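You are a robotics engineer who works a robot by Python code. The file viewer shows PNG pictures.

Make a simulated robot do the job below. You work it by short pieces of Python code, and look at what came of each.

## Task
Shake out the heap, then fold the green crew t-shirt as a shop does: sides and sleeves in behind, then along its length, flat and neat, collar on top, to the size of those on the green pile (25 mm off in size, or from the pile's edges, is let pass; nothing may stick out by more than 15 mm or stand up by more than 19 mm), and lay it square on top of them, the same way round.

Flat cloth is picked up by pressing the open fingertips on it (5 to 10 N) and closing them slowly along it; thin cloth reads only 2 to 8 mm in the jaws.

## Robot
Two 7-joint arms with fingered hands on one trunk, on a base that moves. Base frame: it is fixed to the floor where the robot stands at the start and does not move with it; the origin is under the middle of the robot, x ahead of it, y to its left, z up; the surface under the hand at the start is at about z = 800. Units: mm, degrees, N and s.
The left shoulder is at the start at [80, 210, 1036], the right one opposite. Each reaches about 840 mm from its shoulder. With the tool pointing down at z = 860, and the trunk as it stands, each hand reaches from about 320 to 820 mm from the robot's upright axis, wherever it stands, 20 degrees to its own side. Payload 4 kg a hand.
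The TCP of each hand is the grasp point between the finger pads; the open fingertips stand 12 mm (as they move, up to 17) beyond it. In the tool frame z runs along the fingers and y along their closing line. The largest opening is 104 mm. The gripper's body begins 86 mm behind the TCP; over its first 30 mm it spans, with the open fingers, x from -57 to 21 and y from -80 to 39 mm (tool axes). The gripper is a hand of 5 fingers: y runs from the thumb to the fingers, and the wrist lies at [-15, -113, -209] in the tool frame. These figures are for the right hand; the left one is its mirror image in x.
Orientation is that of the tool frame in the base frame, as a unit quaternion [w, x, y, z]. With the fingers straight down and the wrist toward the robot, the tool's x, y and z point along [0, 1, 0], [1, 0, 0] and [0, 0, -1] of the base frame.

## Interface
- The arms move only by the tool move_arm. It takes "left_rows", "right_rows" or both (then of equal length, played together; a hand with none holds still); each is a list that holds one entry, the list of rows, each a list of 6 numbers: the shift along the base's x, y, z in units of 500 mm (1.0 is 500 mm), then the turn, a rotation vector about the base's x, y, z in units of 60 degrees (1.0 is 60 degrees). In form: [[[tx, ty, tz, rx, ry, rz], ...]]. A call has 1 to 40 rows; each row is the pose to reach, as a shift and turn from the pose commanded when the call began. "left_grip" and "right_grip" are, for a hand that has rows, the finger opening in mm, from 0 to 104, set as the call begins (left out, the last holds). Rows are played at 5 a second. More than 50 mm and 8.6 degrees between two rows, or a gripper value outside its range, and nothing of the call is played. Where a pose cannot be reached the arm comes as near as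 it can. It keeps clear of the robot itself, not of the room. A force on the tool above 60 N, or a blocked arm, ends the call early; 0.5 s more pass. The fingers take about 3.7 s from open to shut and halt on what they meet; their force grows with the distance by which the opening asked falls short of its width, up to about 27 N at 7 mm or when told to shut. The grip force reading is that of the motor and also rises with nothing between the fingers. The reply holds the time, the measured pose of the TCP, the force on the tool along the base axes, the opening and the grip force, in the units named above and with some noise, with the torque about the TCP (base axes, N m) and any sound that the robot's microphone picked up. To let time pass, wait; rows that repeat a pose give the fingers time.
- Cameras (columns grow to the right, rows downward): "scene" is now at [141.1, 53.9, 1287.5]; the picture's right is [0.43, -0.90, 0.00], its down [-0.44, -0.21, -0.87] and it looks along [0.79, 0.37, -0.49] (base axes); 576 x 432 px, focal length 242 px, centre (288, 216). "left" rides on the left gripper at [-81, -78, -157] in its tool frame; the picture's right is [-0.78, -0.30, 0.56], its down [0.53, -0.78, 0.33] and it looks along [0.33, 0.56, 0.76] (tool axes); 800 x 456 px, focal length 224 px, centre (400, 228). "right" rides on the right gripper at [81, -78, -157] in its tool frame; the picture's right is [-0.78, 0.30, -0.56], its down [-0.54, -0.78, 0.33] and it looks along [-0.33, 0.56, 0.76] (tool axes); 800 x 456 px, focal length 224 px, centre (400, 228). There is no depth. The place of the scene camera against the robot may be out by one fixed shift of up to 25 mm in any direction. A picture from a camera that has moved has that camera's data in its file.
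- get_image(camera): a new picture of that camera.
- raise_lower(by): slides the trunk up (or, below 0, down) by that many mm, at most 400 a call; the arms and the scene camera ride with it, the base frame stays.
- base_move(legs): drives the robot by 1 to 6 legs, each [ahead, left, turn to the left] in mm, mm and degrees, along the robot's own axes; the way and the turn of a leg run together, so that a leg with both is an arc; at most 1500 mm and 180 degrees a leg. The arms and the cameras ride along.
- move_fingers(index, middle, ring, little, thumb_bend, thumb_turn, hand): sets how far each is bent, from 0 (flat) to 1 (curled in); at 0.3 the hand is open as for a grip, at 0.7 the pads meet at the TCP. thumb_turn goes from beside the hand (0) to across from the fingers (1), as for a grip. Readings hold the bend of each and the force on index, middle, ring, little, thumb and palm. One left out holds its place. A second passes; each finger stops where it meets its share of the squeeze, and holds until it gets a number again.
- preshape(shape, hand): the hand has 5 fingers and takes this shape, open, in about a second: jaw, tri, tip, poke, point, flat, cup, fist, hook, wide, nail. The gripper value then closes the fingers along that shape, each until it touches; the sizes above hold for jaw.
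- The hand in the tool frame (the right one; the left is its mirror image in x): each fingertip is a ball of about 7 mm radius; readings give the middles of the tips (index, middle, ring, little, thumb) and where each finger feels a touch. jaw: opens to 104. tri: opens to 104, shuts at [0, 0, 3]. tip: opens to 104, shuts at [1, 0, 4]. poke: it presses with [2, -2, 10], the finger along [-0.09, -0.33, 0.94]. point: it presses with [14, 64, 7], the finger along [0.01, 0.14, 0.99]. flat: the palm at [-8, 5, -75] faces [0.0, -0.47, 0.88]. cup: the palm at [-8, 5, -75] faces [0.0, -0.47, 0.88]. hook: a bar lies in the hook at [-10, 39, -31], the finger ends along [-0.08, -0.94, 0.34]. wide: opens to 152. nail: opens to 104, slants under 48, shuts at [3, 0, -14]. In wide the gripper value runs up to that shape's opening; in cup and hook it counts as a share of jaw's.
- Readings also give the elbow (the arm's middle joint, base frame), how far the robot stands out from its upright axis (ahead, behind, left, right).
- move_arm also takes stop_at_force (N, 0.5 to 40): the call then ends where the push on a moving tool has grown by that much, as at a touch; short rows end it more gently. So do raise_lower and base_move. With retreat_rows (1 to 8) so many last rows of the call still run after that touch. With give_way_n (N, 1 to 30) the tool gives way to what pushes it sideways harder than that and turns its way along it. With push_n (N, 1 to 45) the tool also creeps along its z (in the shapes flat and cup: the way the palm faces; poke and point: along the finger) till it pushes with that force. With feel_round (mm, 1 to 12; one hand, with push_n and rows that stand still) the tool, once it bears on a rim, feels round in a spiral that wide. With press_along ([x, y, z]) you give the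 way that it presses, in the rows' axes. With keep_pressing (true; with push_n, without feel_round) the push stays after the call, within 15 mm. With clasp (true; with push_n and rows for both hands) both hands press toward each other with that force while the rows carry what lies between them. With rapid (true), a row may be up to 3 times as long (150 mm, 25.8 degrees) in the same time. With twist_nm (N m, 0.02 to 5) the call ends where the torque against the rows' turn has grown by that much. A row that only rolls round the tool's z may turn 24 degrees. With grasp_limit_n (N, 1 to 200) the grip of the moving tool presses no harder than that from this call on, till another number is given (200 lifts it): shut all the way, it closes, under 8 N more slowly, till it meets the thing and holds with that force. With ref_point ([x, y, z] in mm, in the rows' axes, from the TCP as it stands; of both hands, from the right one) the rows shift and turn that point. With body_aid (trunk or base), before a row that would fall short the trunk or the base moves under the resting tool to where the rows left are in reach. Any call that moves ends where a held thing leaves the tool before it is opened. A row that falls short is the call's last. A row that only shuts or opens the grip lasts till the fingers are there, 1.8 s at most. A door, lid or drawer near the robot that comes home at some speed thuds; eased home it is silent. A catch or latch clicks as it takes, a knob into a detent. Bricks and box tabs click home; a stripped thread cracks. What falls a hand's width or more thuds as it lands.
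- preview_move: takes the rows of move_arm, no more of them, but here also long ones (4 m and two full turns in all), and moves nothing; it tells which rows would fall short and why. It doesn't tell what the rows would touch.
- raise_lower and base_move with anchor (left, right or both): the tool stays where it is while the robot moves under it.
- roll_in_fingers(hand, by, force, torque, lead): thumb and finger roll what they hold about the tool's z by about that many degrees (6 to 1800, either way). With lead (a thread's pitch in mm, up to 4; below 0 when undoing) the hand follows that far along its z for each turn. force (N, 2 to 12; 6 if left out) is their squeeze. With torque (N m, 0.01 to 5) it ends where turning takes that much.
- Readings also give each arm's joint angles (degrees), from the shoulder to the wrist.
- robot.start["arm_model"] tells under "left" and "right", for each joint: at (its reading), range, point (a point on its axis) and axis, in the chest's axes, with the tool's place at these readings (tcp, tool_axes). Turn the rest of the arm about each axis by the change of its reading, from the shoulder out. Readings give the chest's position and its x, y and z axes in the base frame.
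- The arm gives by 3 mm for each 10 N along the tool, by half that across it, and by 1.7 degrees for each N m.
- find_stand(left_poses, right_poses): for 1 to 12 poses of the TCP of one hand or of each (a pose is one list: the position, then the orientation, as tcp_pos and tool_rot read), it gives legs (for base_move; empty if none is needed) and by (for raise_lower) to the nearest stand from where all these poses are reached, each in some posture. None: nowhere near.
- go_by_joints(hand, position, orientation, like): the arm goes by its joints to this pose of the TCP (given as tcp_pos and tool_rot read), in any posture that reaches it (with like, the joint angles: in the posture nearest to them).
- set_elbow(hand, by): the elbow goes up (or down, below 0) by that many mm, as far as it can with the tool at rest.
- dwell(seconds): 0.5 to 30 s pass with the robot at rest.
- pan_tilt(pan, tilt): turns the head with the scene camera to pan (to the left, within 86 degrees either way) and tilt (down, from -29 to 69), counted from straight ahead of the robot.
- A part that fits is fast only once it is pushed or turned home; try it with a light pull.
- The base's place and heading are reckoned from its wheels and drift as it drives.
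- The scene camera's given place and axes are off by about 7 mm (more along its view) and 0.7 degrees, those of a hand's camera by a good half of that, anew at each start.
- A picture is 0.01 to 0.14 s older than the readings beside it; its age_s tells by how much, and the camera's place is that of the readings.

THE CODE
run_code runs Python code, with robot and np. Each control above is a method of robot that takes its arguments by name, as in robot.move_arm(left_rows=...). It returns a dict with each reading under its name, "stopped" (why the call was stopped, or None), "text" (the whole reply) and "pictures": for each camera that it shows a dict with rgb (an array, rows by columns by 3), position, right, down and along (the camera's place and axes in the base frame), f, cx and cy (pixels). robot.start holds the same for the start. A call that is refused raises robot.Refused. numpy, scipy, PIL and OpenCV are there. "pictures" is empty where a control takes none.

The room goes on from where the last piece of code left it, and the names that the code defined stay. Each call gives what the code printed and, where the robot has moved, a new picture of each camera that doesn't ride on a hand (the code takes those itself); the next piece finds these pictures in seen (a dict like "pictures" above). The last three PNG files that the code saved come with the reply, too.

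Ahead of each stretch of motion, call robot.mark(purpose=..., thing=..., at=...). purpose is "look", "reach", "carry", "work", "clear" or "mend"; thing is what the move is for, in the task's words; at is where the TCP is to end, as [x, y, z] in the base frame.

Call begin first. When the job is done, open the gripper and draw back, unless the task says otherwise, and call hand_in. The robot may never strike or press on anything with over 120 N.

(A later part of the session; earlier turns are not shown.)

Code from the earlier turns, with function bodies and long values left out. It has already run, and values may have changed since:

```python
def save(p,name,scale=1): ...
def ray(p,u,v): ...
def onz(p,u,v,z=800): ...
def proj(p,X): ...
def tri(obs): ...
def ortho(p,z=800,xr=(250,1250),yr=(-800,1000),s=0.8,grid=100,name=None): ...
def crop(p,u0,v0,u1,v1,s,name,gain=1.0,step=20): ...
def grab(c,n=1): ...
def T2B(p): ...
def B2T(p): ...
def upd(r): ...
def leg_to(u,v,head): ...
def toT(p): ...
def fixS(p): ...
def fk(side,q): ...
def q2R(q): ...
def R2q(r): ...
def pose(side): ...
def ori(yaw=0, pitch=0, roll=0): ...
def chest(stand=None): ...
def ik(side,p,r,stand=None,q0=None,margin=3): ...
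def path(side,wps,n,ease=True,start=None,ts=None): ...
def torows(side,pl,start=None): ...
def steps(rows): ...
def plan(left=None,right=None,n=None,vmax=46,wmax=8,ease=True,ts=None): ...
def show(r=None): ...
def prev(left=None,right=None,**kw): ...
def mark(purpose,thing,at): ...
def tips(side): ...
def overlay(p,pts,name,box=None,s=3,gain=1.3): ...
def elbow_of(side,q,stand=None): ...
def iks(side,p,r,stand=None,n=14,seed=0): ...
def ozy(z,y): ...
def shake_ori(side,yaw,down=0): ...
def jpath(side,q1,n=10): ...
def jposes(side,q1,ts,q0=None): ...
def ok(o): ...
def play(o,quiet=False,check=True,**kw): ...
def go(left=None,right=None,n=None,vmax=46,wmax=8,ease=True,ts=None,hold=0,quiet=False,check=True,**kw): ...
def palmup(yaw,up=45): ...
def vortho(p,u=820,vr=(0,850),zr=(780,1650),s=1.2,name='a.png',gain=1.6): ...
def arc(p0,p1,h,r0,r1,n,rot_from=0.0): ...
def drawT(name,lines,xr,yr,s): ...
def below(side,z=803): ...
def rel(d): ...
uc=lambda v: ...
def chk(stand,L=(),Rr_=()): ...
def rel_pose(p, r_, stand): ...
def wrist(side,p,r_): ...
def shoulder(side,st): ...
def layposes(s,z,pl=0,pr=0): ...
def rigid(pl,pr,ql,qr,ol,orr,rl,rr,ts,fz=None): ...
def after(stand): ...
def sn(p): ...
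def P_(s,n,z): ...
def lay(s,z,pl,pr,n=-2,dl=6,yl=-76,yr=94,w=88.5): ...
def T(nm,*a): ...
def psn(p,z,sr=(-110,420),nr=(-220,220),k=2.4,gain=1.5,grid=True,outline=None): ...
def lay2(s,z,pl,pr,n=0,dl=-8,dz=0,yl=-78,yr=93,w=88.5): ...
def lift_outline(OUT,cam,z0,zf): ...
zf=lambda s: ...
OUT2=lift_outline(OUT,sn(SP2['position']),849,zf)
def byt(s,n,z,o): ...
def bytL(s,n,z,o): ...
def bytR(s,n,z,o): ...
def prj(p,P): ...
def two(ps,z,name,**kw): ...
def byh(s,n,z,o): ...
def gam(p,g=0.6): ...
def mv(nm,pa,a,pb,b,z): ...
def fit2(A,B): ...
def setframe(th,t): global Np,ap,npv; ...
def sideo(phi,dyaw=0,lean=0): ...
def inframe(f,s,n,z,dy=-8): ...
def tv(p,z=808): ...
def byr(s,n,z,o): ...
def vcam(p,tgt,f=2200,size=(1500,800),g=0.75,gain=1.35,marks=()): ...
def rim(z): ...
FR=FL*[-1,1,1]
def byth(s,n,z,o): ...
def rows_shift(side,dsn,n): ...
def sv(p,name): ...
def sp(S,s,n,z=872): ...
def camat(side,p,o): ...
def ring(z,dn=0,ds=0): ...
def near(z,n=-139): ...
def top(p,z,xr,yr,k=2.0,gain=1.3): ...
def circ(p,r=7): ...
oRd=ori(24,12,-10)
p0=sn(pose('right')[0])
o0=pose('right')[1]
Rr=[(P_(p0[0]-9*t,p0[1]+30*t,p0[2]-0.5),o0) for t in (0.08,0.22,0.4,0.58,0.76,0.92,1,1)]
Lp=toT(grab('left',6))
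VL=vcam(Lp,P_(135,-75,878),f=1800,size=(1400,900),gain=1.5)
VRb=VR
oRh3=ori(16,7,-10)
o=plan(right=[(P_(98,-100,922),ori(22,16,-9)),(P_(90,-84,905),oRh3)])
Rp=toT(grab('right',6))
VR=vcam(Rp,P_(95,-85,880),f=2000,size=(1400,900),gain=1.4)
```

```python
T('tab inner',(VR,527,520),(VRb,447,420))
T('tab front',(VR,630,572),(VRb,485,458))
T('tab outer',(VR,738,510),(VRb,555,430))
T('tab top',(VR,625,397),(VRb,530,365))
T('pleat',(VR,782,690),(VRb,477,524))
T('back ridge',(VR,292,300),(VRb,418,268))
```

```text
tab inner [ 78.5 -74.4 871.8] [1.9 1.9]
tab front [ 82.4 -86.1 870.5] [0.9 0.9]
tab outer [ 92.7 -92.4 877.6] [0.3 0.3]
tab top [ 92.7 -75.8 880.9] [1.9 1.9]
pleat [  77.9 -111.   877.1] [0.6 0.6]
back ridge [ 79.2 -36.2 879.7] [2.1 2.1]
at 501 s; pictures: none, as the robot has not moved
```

```python
r=go(right=[(P_(94,-82,892),oRh3),(P_(95,-82,878),oRh3)],n=4,quiet=True)
r=play({'right_rows':[torows('right',[(P_(95,-82,877.5),oRh3)]*6)]},right_grip=0,check=False)
print([np.round(sn(t),1) for t in tips('right')])
mark('mend','green crew t-shirt: stretch the hem flap corner',P_(104,-105,920))
r=go(right=[(P_(96,-86,895),ori(18,11,-9)),(P_(104,-105,920),ori(26,24,-7))],n=6)
Rp=toT(grab('right',4)); Lp=toT(grab('left',4))
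sv(vcam(Rp,P_(115,-100,890),f=1300,size=(1500,900),gain=1.4),'a.png')
sv(vcam(Lp,P_(130,-85,890),f=1600,size=(1500,900),gain=1.5),'b.png')
```

```text
t 503.8 stopped None
left [1043.6 -186.3 1027.4] z [0.29, -0.41, -0.87] y [0.5, -0.71, 0.5] F [ 1.5  0.6 -0.5] open 0.0 grip 27.0 ff [0.0, 0.0, 0.1, 0.0, 0.0, 0.1] q [18.0, 54.0, -52.0, 65.0, 96.0, -61.0, -60.0]
right [ 930.1 -161.2  878.3] z [0.16, -0.13, -0.98] y [0.95, 0.29, 0.12] F [-0.6  0.9  2.7] open 0.0 grip 26.7 ff [0.1, 0.0, 0.0, 0.0, 0.0, 0.1] q [-6.0, 30.0, -56.0, 85.0, -20.0, -93.0, 63.0]
chest [ 506.1 -375.3 1261.4]
["right joints allow a turn about the tool's z of: [120.0, -110.0]"]
[array([ 90.3, -77.9, 874. ]), array([109.4, -78.6, 875.9]), array([122.6, -80.8, 883.9]), array([135.4, -80.1, 898. ]), array([ 97.4, -88.5, 873.3])]
t 505.6 stopped None
left [1043.6 -186.5 1027.5] z [0.29, -0.41, -0.87] y [0.5, -0.71, 0.5] F [ 1.4  0.9 -0.7] open 0.0 grip 27.1 ff [0.1, 0.1, 0.0, 0.0, 0.0, 0.1] q [18.0, 54.0, -52.0, 65.0, 96.0, -61.0, -60.0]
right [ 909.7 -175.3  920.1] z [0.42, 0.08, -0.91] y [0.8, 0.45, 0.4] F [-1.   1.6  0. ] open 0.0 grip 26.9 ff [0.1, 0.0, 0.1, 0.1, 0.0, 0.1] q [12.0, 11.0, -69.0, 102.0, -44.0, -75.0, 54.0]
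chest [ 505.7 -375.8 1261.4]
["right joints allow a turn about the tool's z of: [160.0, -270.0]"]
at 506 s; pictures: scene, a.png, b.png
```

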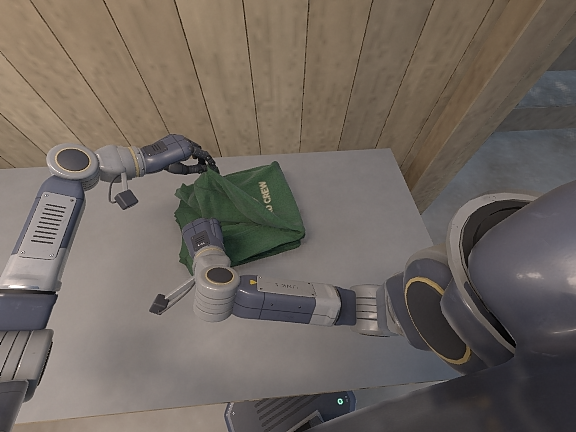

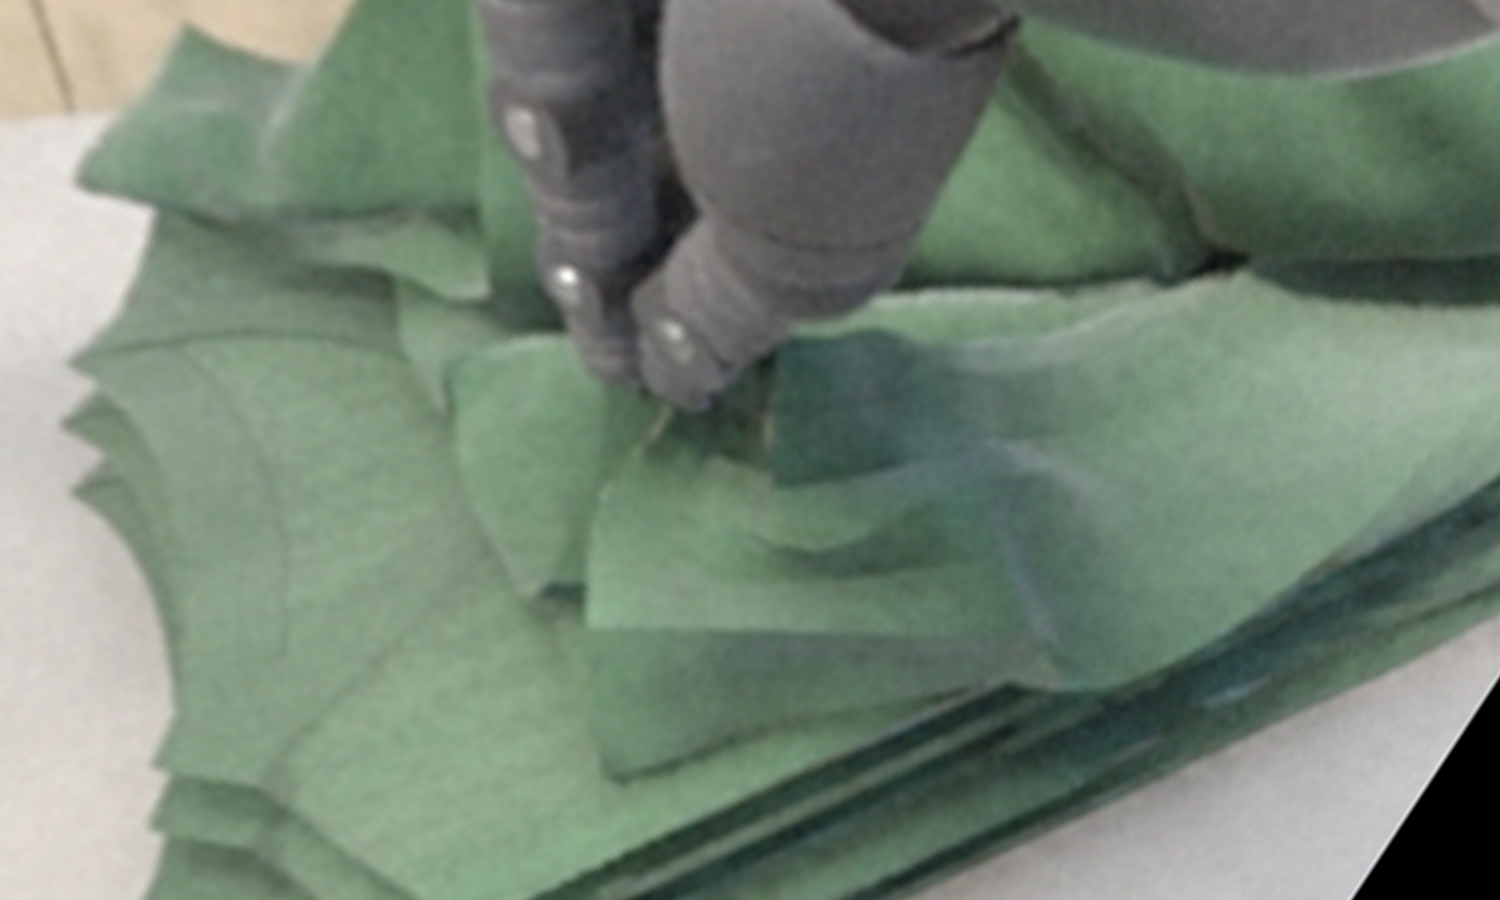

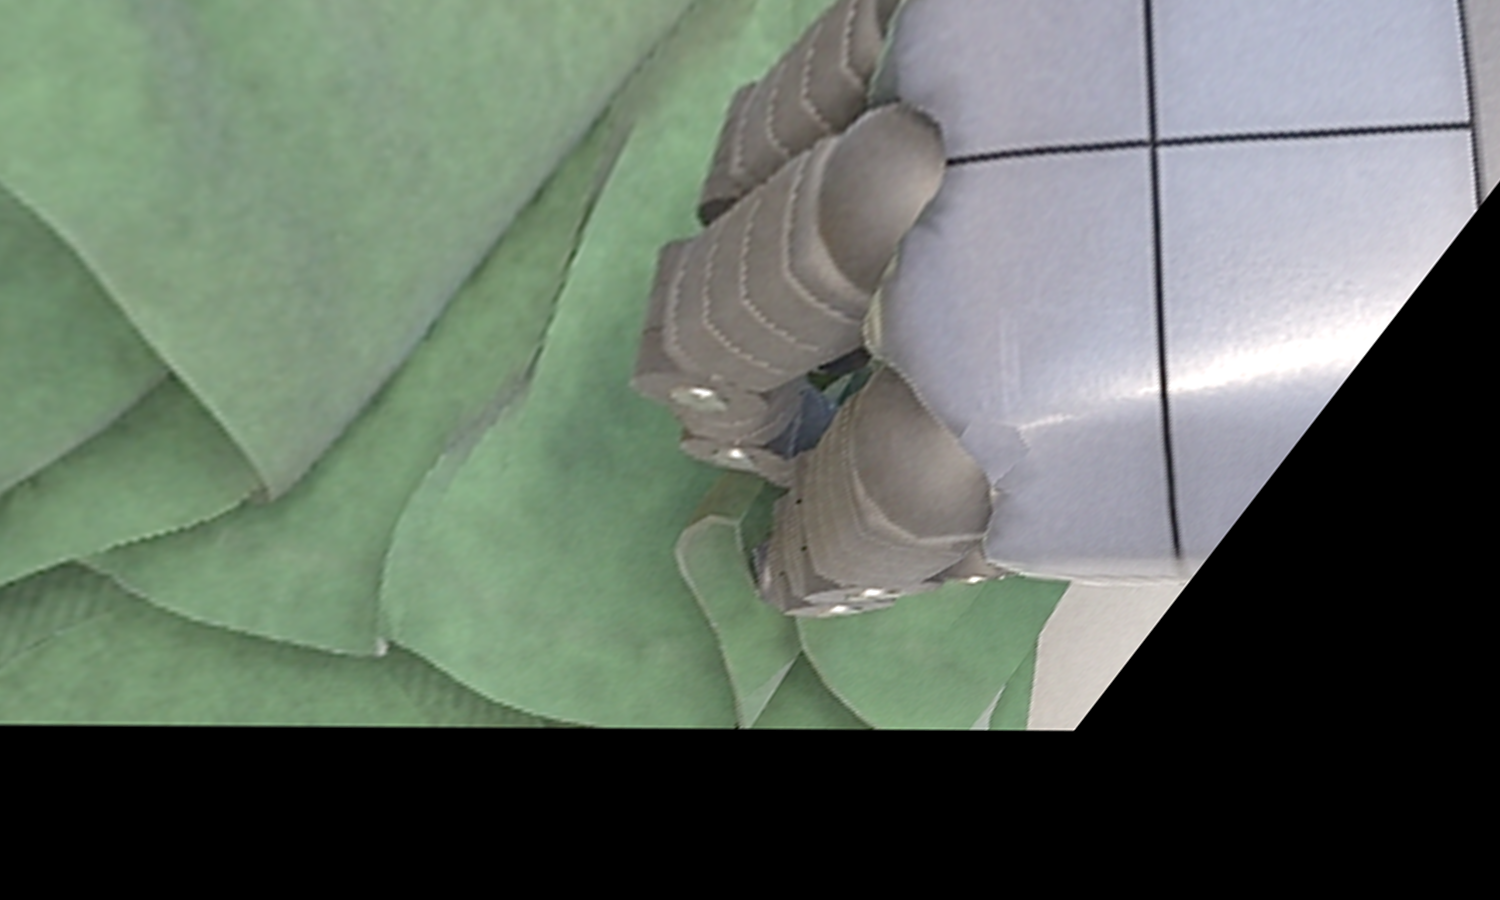

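```python
r=go(right=[(P_(131,-151,951),ori(32,32,-5))],n=7)
Rp=toT(grab('right',4)); Lp=toT(grab('left',4))
sv(vcam(Rp,P_(130,-115,895),f=1100,size=(1500,900),gain=1.4),'a.png')
sv(vcam(Lp,P_(145,-85,890),f=1300,size=(1500,900),gain=1.5),'b.png')
```

```text
t 507.4 stopped None
left [1043.5 -186.6 1027.5] z [0.29, -0.41, -0.87] y [0.5, -0.71, 0.5] F [ 1.5  0.8 -1.4] open 0.0 grip 27.2 ff [0.0, 0.0, 0.1, 0.0, 0.0, 0.1] q [18.0, 54.0, -52.0, 65.0, 96.0, -61.0, -61.0]
right [ 871.9 -214.4  950.5] z [0.49, 0.22, -0.84] y [0.69, 0.49, 0.53] F [-0.6  0.5  0.8] open 0.0 grip 27.1 ff [0.0, 0.0, 0.0, 0.0, 0.0, 0.1] q [15.0, -24.0, -54.0, 116.0, -60.0, -42.0, 38.0]
chest [ 505.1 -375.8 1261.5]
["right joints allow a turn about the tool's z of: [30.0, -310.0]"]
at 508 s; pictures: scene, a.png, b.png
```

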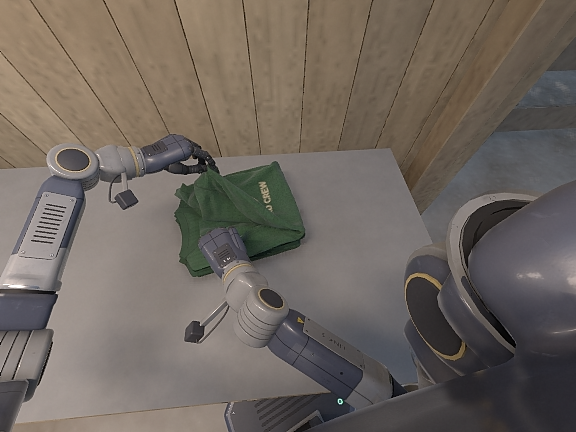

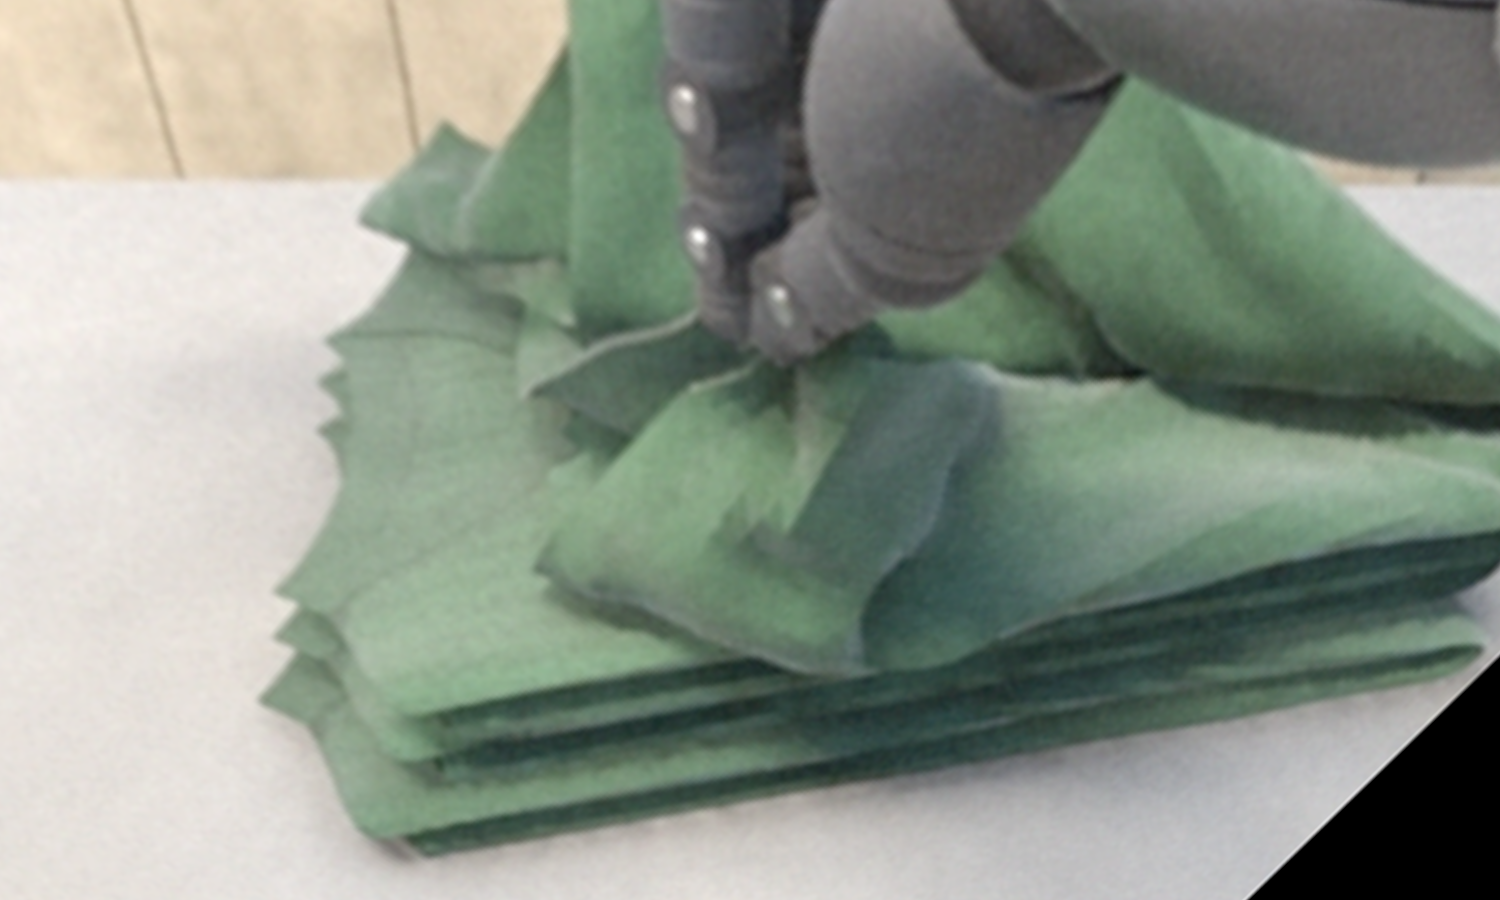

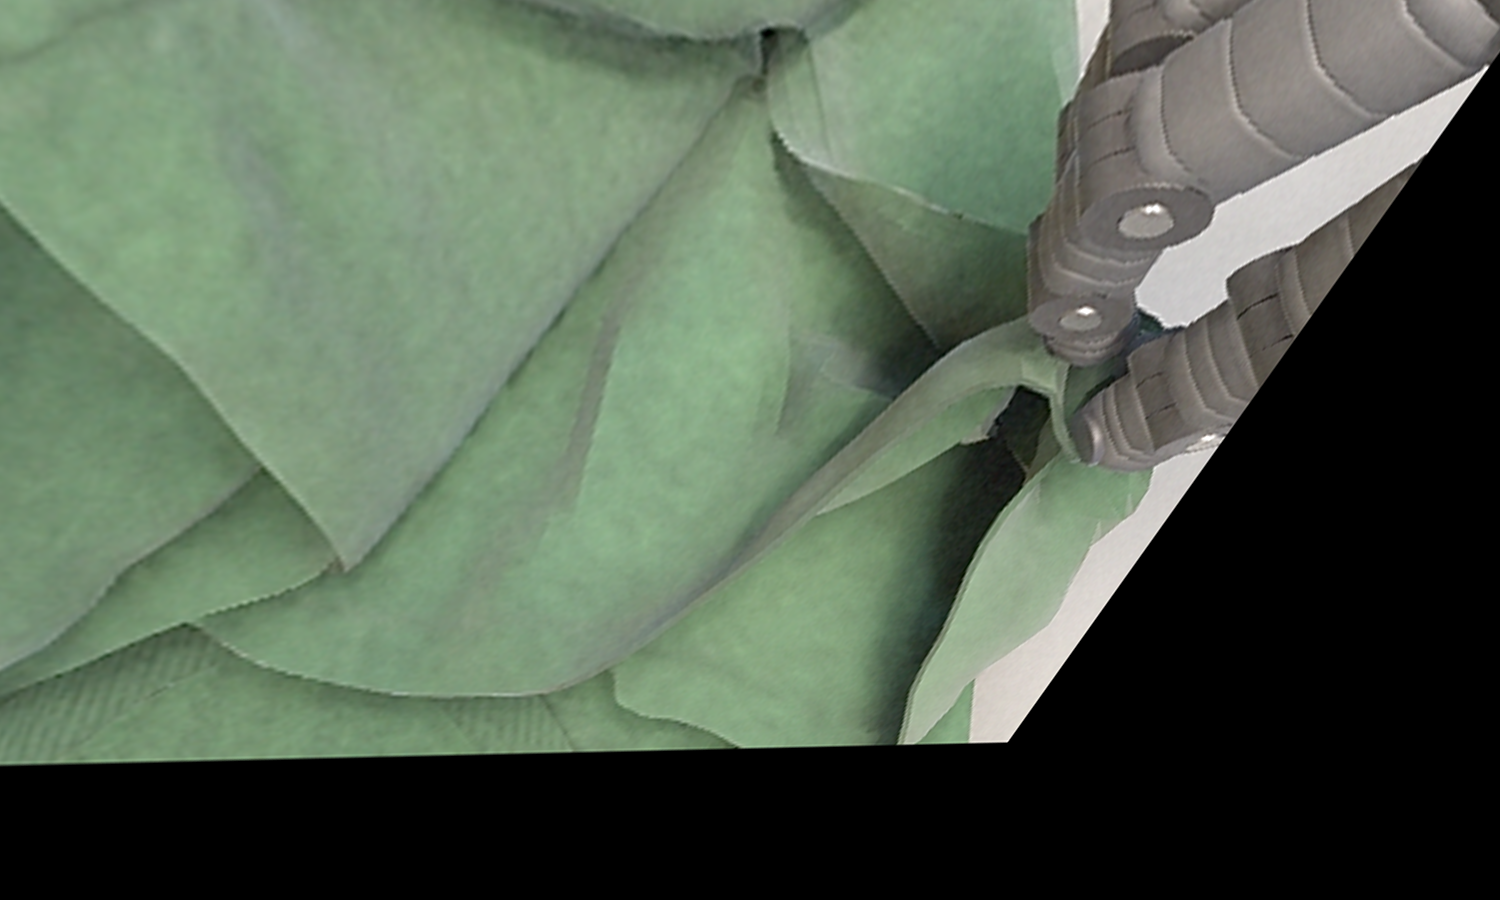

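```python
mark('mend','green crew t-shirt: lay the hem flap in, taut',P_(90,-50,882))
r=go(right=[(P_(116,-125,930),ori(28,28,-6)),(P_(98,-78,910),ori(24,24,-8)),(P_(90,-50,884),ori(20,20,-9))],n=12)
Rp=toT(grab('right',4)); Lp=toT(grab('left',4)); S=fixS(grab('scene',3))
sv(vcam(Rp,P_(135,-100,875),f=1000,size=(1500,900),gain=1.4),'a.png')
sv(psn(Rp,868,outline=OUT2,sr=(20,370),nr=(-180,10),k=4,gain=1.6),'b.png')
```

```text
t 511.0 stopped None
left [1043.6 -186.5 1027.5] z [0.29, -0.41, -0.87] y [0.5, -0.71, 0.5] F [ 0.9  1.9 -1.6] open 0.0 grip 26.9 ff [0.1, 0.0, 0.0, 0.1, 0.0, 0.0] q [18.0, 54.0, -52.0, 65.0, 96.0, -61.0, -60.0]
right [ 959.8 -148.1  884.3] z [0.37, -0.02, -0.93] y [0.87, 0.37, 0.34] F [-1.1 -0.5  1.9] open 0.0 grip 27.0 ff [0.2, 0.0, 0.0, 0.0, 0.1, 0.1] q [2.0, 27.0, -65.0, 85.0, -31.0, -81.0, 66.0]
chest [ 506.1 -375.4 1260.9]
["right joints allow a turn about the tool's z of: [100.0, -120.0]"]
at 511 s; pictures: scene, a.png, b.png
```

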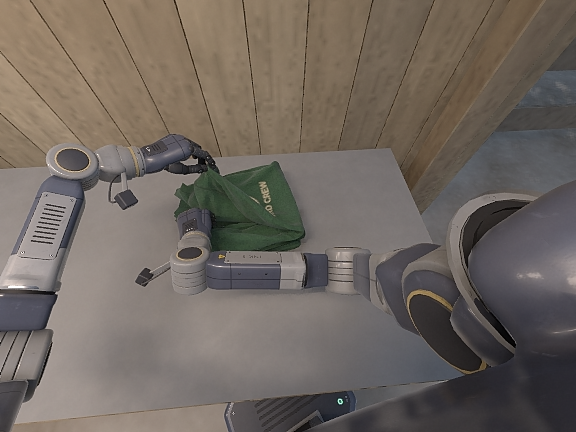

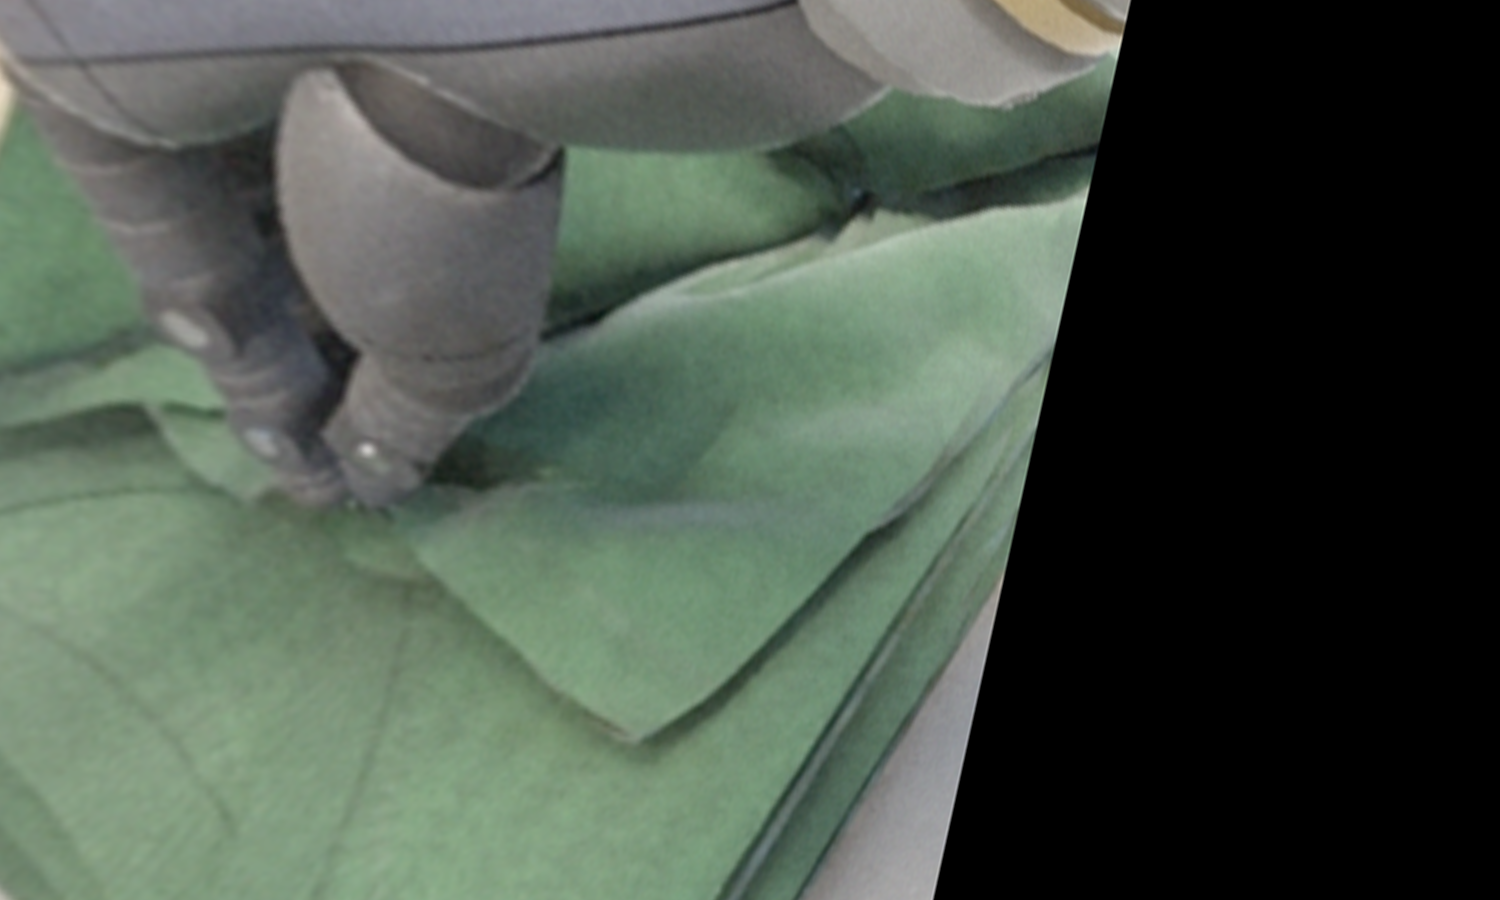

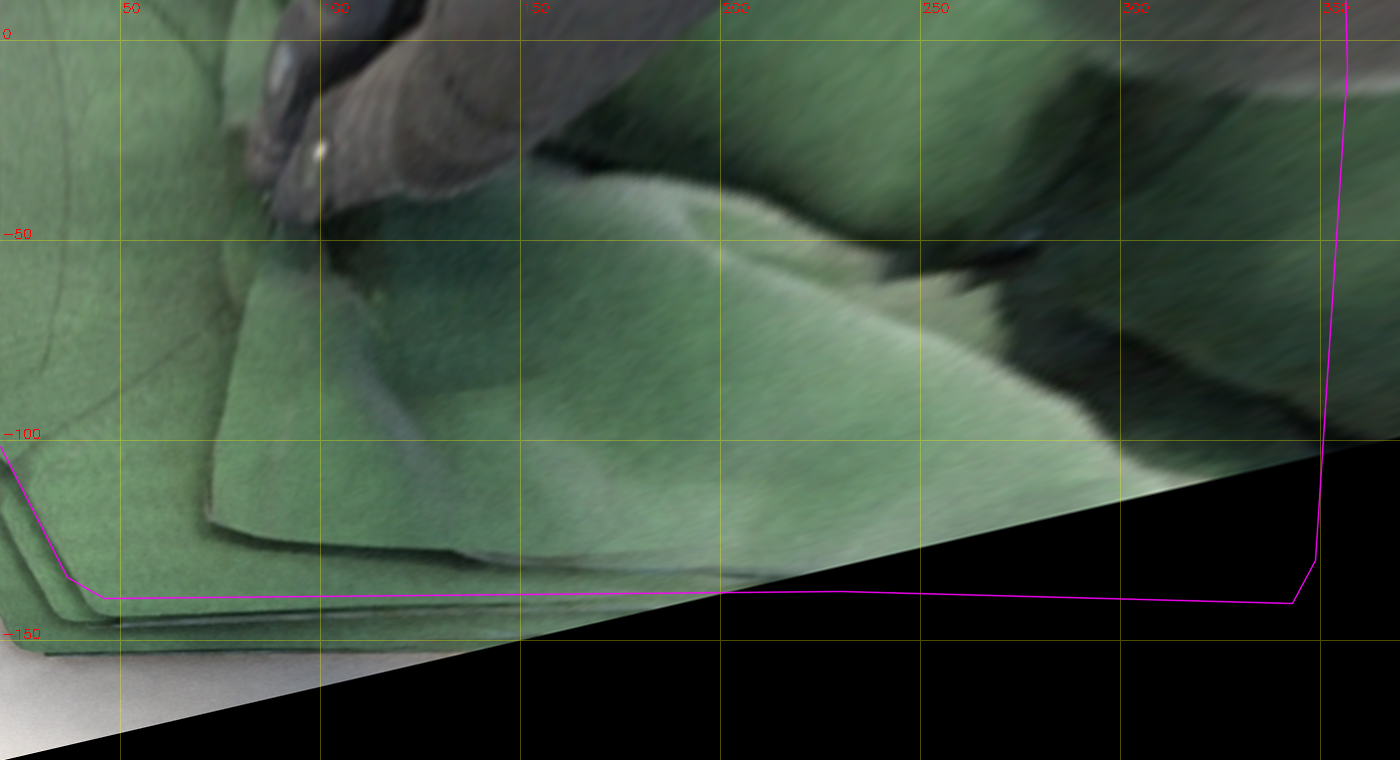

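```python
mark('clear','green crew t-shirt: let go of the hem flap',P_(190,-165,935))
o1=ori(20,20,-9)
r=go(right=[(P_(89,-55,880),o1)],n=2,quiet=True)
Rr=[(P_(89,-55,881),o1),(P_(89,-55,883),o1),(P_(89,-55,887),o1),(P_(89,-56,896),o1),(P_(92,-62,912),ori(21,21,-9)),(P_(104,-85,930),ori(26,24,-7)),(P_(128,-118,938),ori(33,27,-5)),(P_(160,-148,938),ori(41,29,-3)),(P_(182,-162,936),ori(46,30,-2)),(P_(190,-166,935),ori(48,30,-1))]
r=play({'right_rows':[torows('right',Rr)]},right_grip=18)
Rp=toT(grab('right',6)); Lp=toT(grab('left',6)); S=fixS(grab('scene',3))
VR=vcam(Rp,P_(165,-95,875),f=1000,size=(1500,800),gain=1.4); sv(VR,'a.png')
VL=vcam(Lp,P_(165,-75,878),f=1300,size=(1400,900),gain=1.5); sv(VL,'b.png')
```

```text
t 514.9 stopped None
left [1043.8 -186.9 1027.1] z [0.29, -0.41, -0.87] y [0.5, -0.71, 0.5] F [-0.   1.9 -0.6] open 0.0 grip 27.1 ff [0.0, 0.0, 0.0, 0.1, 0.0, 0.0] q [18.0, 54.0, -52.0, 65.0, 96.0, -61.0, -60.0]
right [ 873.4 -275.7  934.7] z [0.34, 0.36, -0.87] y [0.57, 0.65, 0.5] F [-1.   2.8  1.9] open 19.7 grip 0.1 ff [0.0, 0.0, 0.0, 0.0, 0.0, 0.1] q [-8.0, -32.0, -10.0, 126.0, 7.0, -28.0, -14.0]
chest [ 505.4 -376.2 1260.9]
["right joints allow a turn about the tool's z of: [20.0, -100.0]"]
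at 515 s; pictures: scene, a.png, b.png
```

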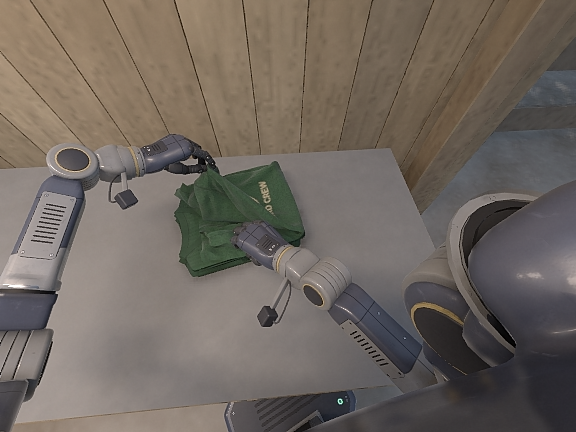

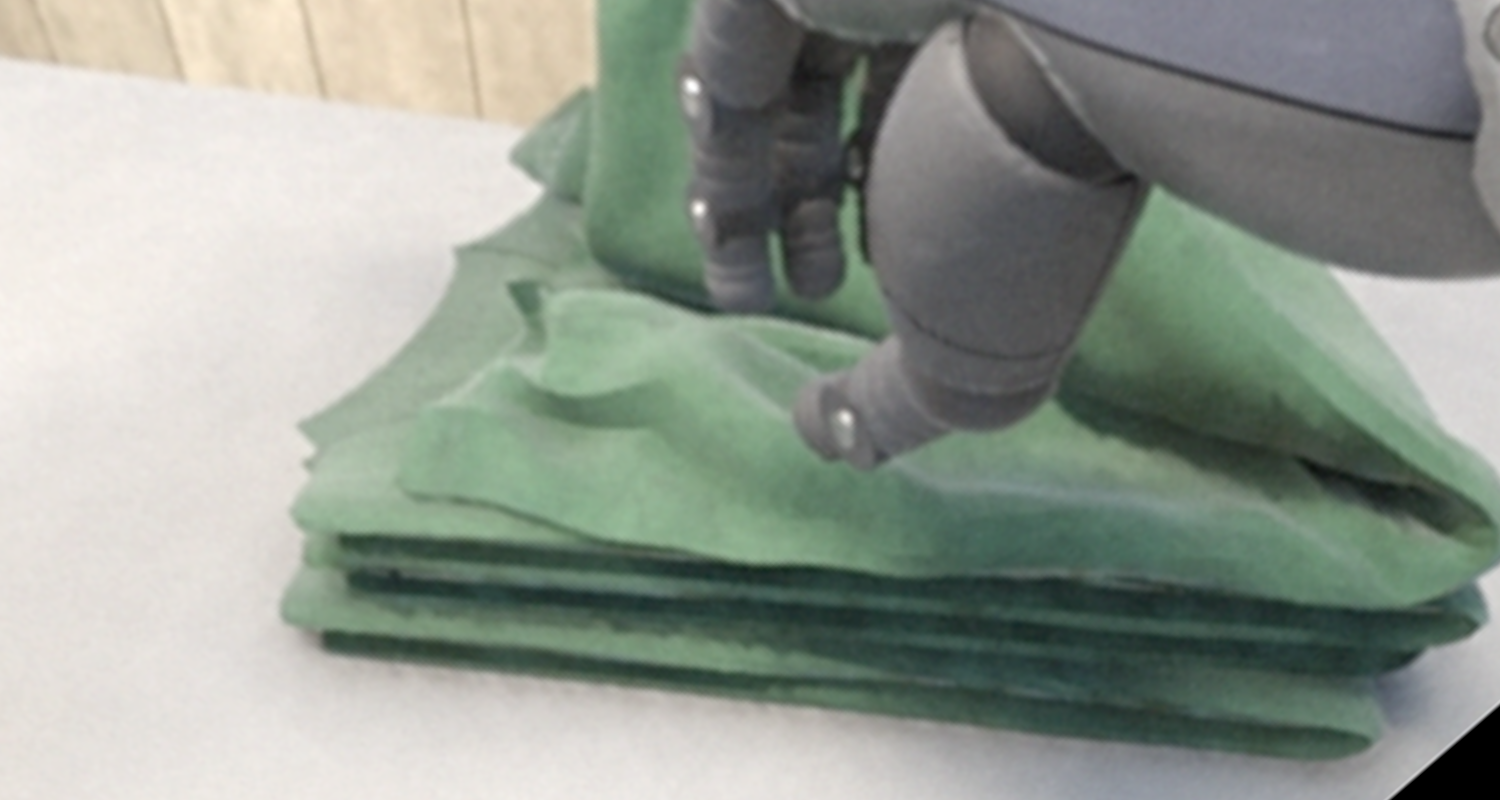

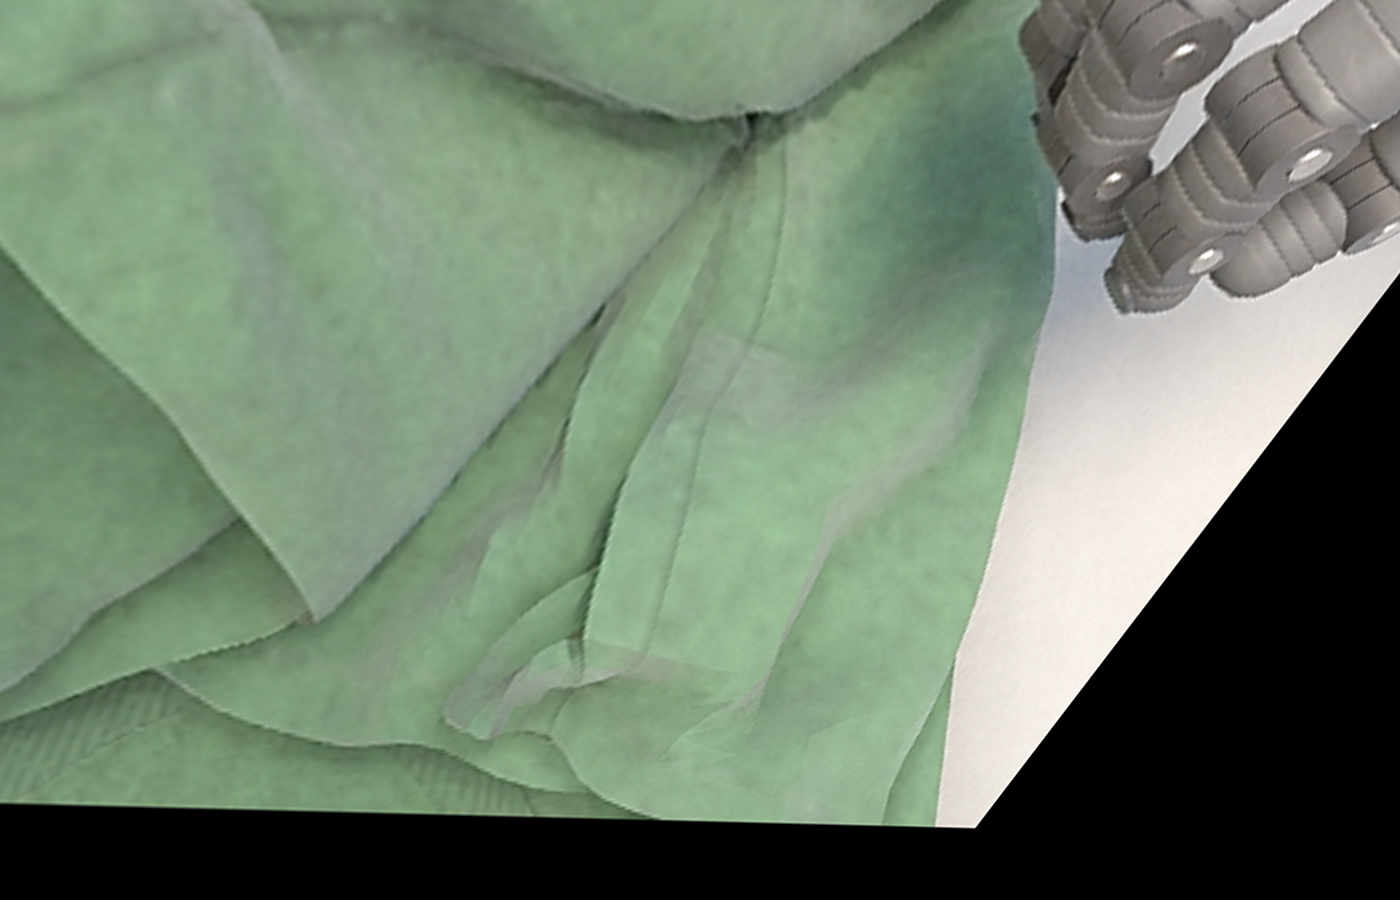

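```python
T('lip',(VR,555,393),(VL,752,700)); T('ridge top',(VR,552,292),(VL,590,650)); T('corner',(VR,510,284),(VL,448,718)); T('ridge2',(VR,700,322),(VL,680,400))
VS=vcam(S,P_(135,-80,875),f=4000,size=(1400,800),gain=1.5); sv(VS,'a.png')
sv(psn(Lp,872,outline=OUT2,sr=(70,330),nr=(-170,20),k=5,gain=1.9),'b.png')
print(FR)
```

```text
lip [111.6 -99.4 877. ] [3.5 3.5]
ridge top [105.7 -70.6 896.1] [6. 6.]
corner [ 86.7 -49.7 888.7] [9.1 9.1]
ridge2 [155.5 -75.6 896.1] [10.2 10.2]
[[ 12.   96.3 -25. ]
 [ -9.5 106.  -18.8]
 [-32.8  97.  -24.1]
 [-55.1  76.4 -35.5]
 [ 40.8  56.8 -46.7]]
at 515 s; pictures: a.png, b.png
```

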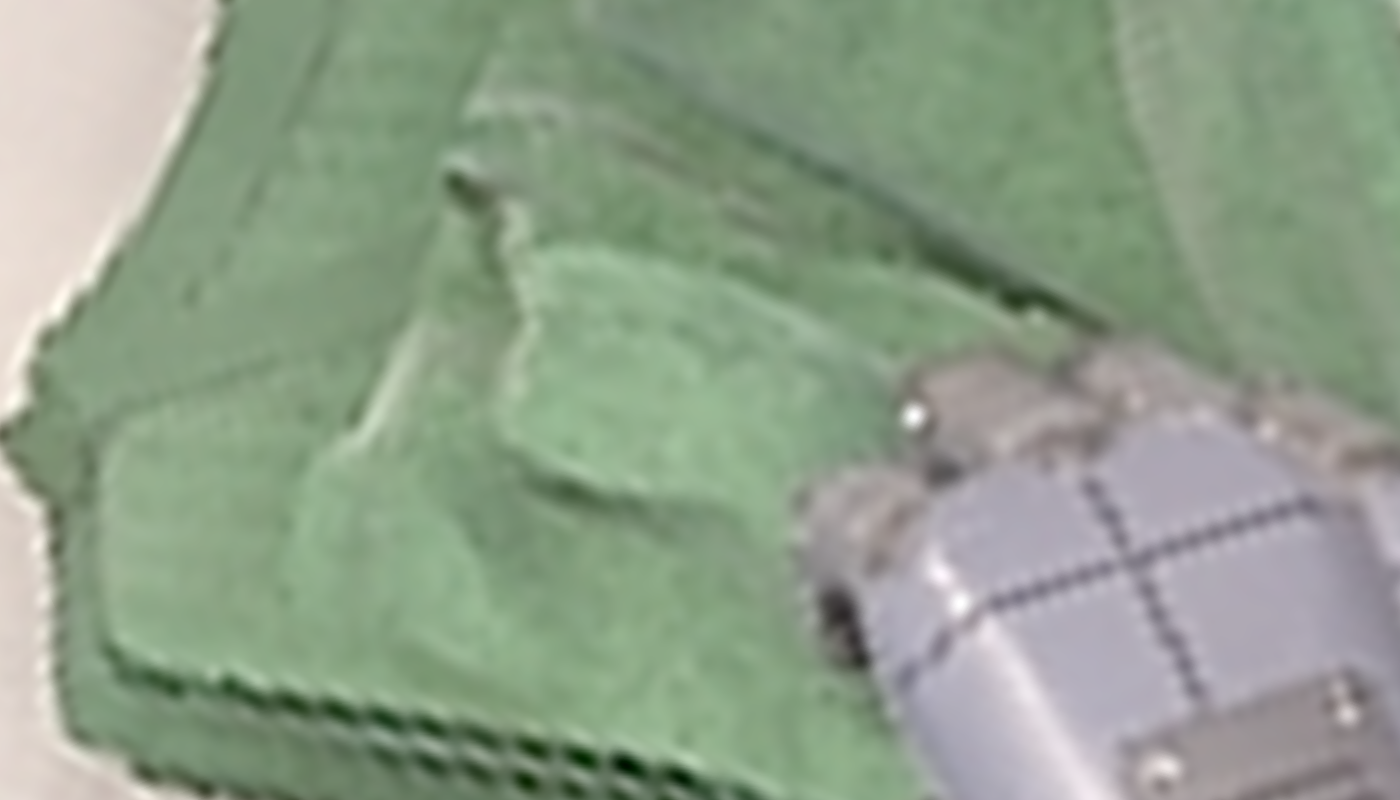

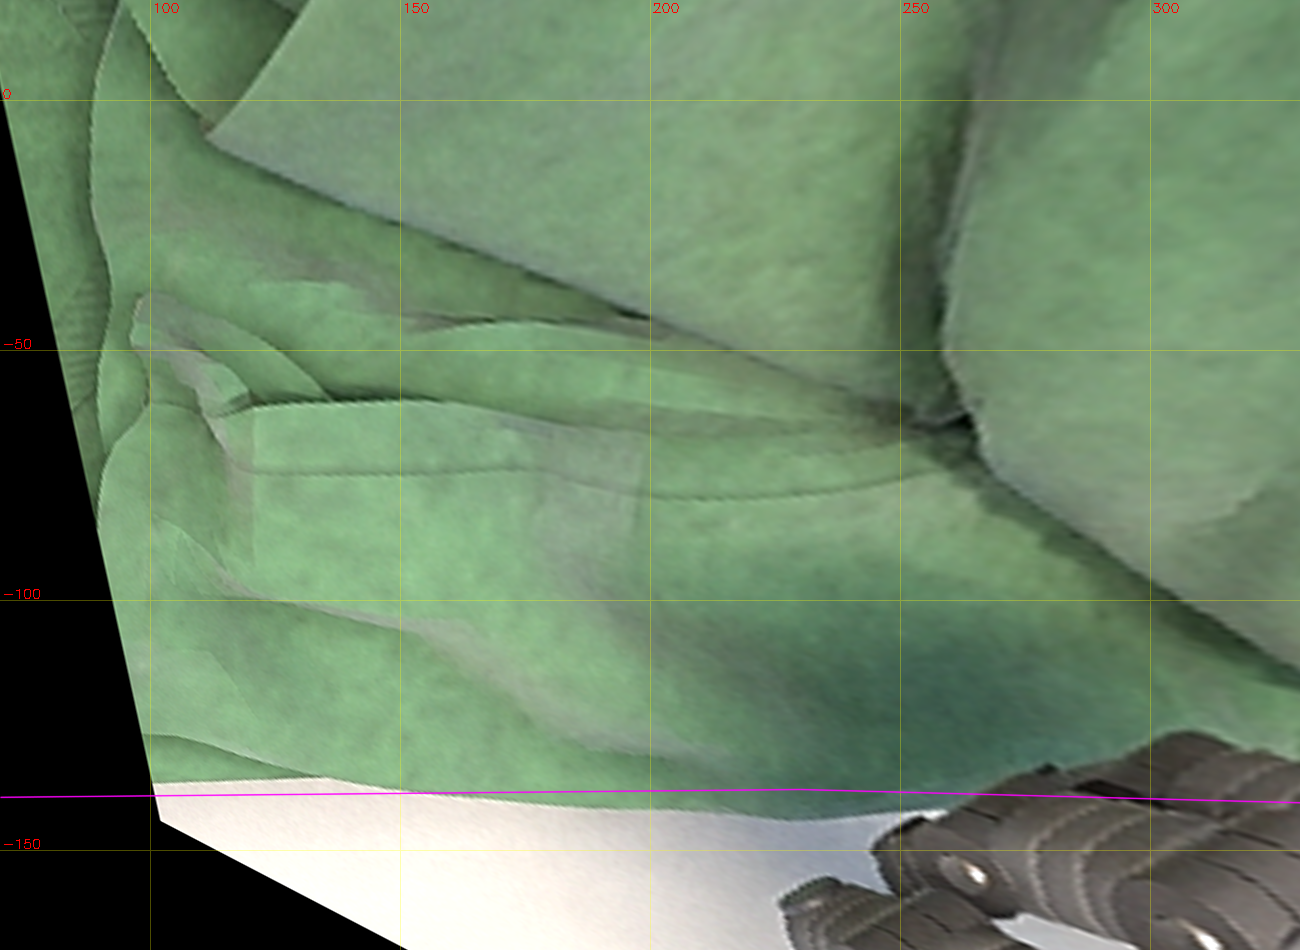

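```python
oF=ori(62,22,0)
def ftips(p,o): return [np.round(sn(p+o.apply(t))) for t in FR]
pe,_=bytR(97,-58,876,oF); print(np.round(sn(pe)),ftips(pe,oF),camat('right',pe,oF))
cur=pose('right'); print('flat tips here',ftips(*cur))
w=[bytR(112,-80,915,ori(58,25,0)),bytR(98,-59,900,oF),bytR(97,-58,880,oF)]
o=plan(right=w);print(len(o['right_rows'][0]),ok(o))
```

```text
[ 156. -128.  818.] [array([ 89., -83., 877.]), array([ 96., -59., 875.]), array([119., -49., 876.]), array([151., -49., 879.]), array([ 102., -134.,  882.])] (array([ 197., -277.,  934.]), array([-36.,  79., -50.]), array([ 300., -242.,  969.]))
flat tips here [array([ 141., -114., 1004.]), array([ 153.,  -92., 1004.]), array([ 178.,  -88., 1004.]), array([ 210.,  -96., 1004.]), array([ 142., -167., 1003.])]
4 (True, 'every row is in reach')
at 515 s; pictures: scene
```

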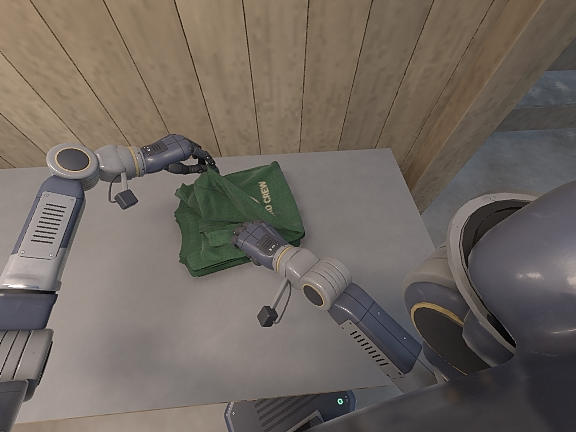

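```python
oF=ori(62,28,0)
mark('mend','green crew t-shirt: press the hem flap flat',bytR(92,-55,872,oF)[0])
r=upd(robot.preshape(shape='flat',hand='right'))
r=go(right=[bytR(104,-66,925,ori(59,29,0)),bytR(94,-56,900,oF),bytR(92,-55,877,oF)],n=8,quiet=True)
print([np.round(sn(t),1) for t in tips('right')])
r=play({'right_rows':[rows_shift('right',(0,0,0),8)]},push_n=10,press_along=[0,0,-1],check=False)
print([np.round(sn(t),1) for t in tips('right')])
Lp=toT(grab('left',3)); sv(vcam(Lp,P_(165,-75,878),f=1100,size=(1400,800),gain=1.5),'c.png')
r=go(right=[bytR(92,-55,895,oF),bytR(105,-75,925,oF),bytR(165,-135,940,ori(66,28,0))],n=7,quiet=True)
Rp=toT(grab('right',6)); Lp=toT(grab('left',6)); S=fixS(grab('scene',3))
VR=vcam(Rp,P_(145,-85,875),f=1500,size=(1500,700),gain=1.4); sv(VR,'a.png')
VL=vcam(Lp,P_(150,-75,878),f=1400,size=(1400,800),gain=1.5); sv(VL,'b.png')
```

```text
[array([ 83.9, -79.3, 877. ]), array([ 90.9, -56. , 877.1]), array([113.3, -44.4, 876.3]), array([147.3, -45.5, 877.3]), array([  98.1, -131.5,  877.1])]
t 520.5 stopped None
left [1043.6 -186.7 1027.5] z [0.29, -0.41, -0.87] y [0.5, -0.71, 0.5] F [-0.3  1.4 -1.5] open 0.0 grip 26.8 ff [0.0, 0.0, 0.0, 0.1, 0.0, 0.0] q [18.0, 54.0, -52.0, 65.0, 96.0, -61.0, -60.0]
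right [ 905.  -220.6  799.3] z [0.22, 0.42, -0.88] y [0.41, 0.78, 0.48] F [-0.1  0.5  6.6] open 0.0 grip 0.0 ff [0.0, 0.1, 0.1, 0.0, 0.0, 0.0] q [-38.0, -15.0, 18.0, 92.0, 55.0, -19.0, -56.0]
chest [ 505.5 -376.1 1261.1]
["right joints allow a turn about the tool's z of: [0.0, -150.0]"]
[array([ 84.2, -80.2, 868.2]), array([ 91.6, -56. , 868.3]), array([113.8, -45.3, 866.6]), array([147.9, -47.2, 868. ]), array([  98.6, -132.3,  866.8])]
at 523 s; pictures: scene, c.png, a.png, b.png
```

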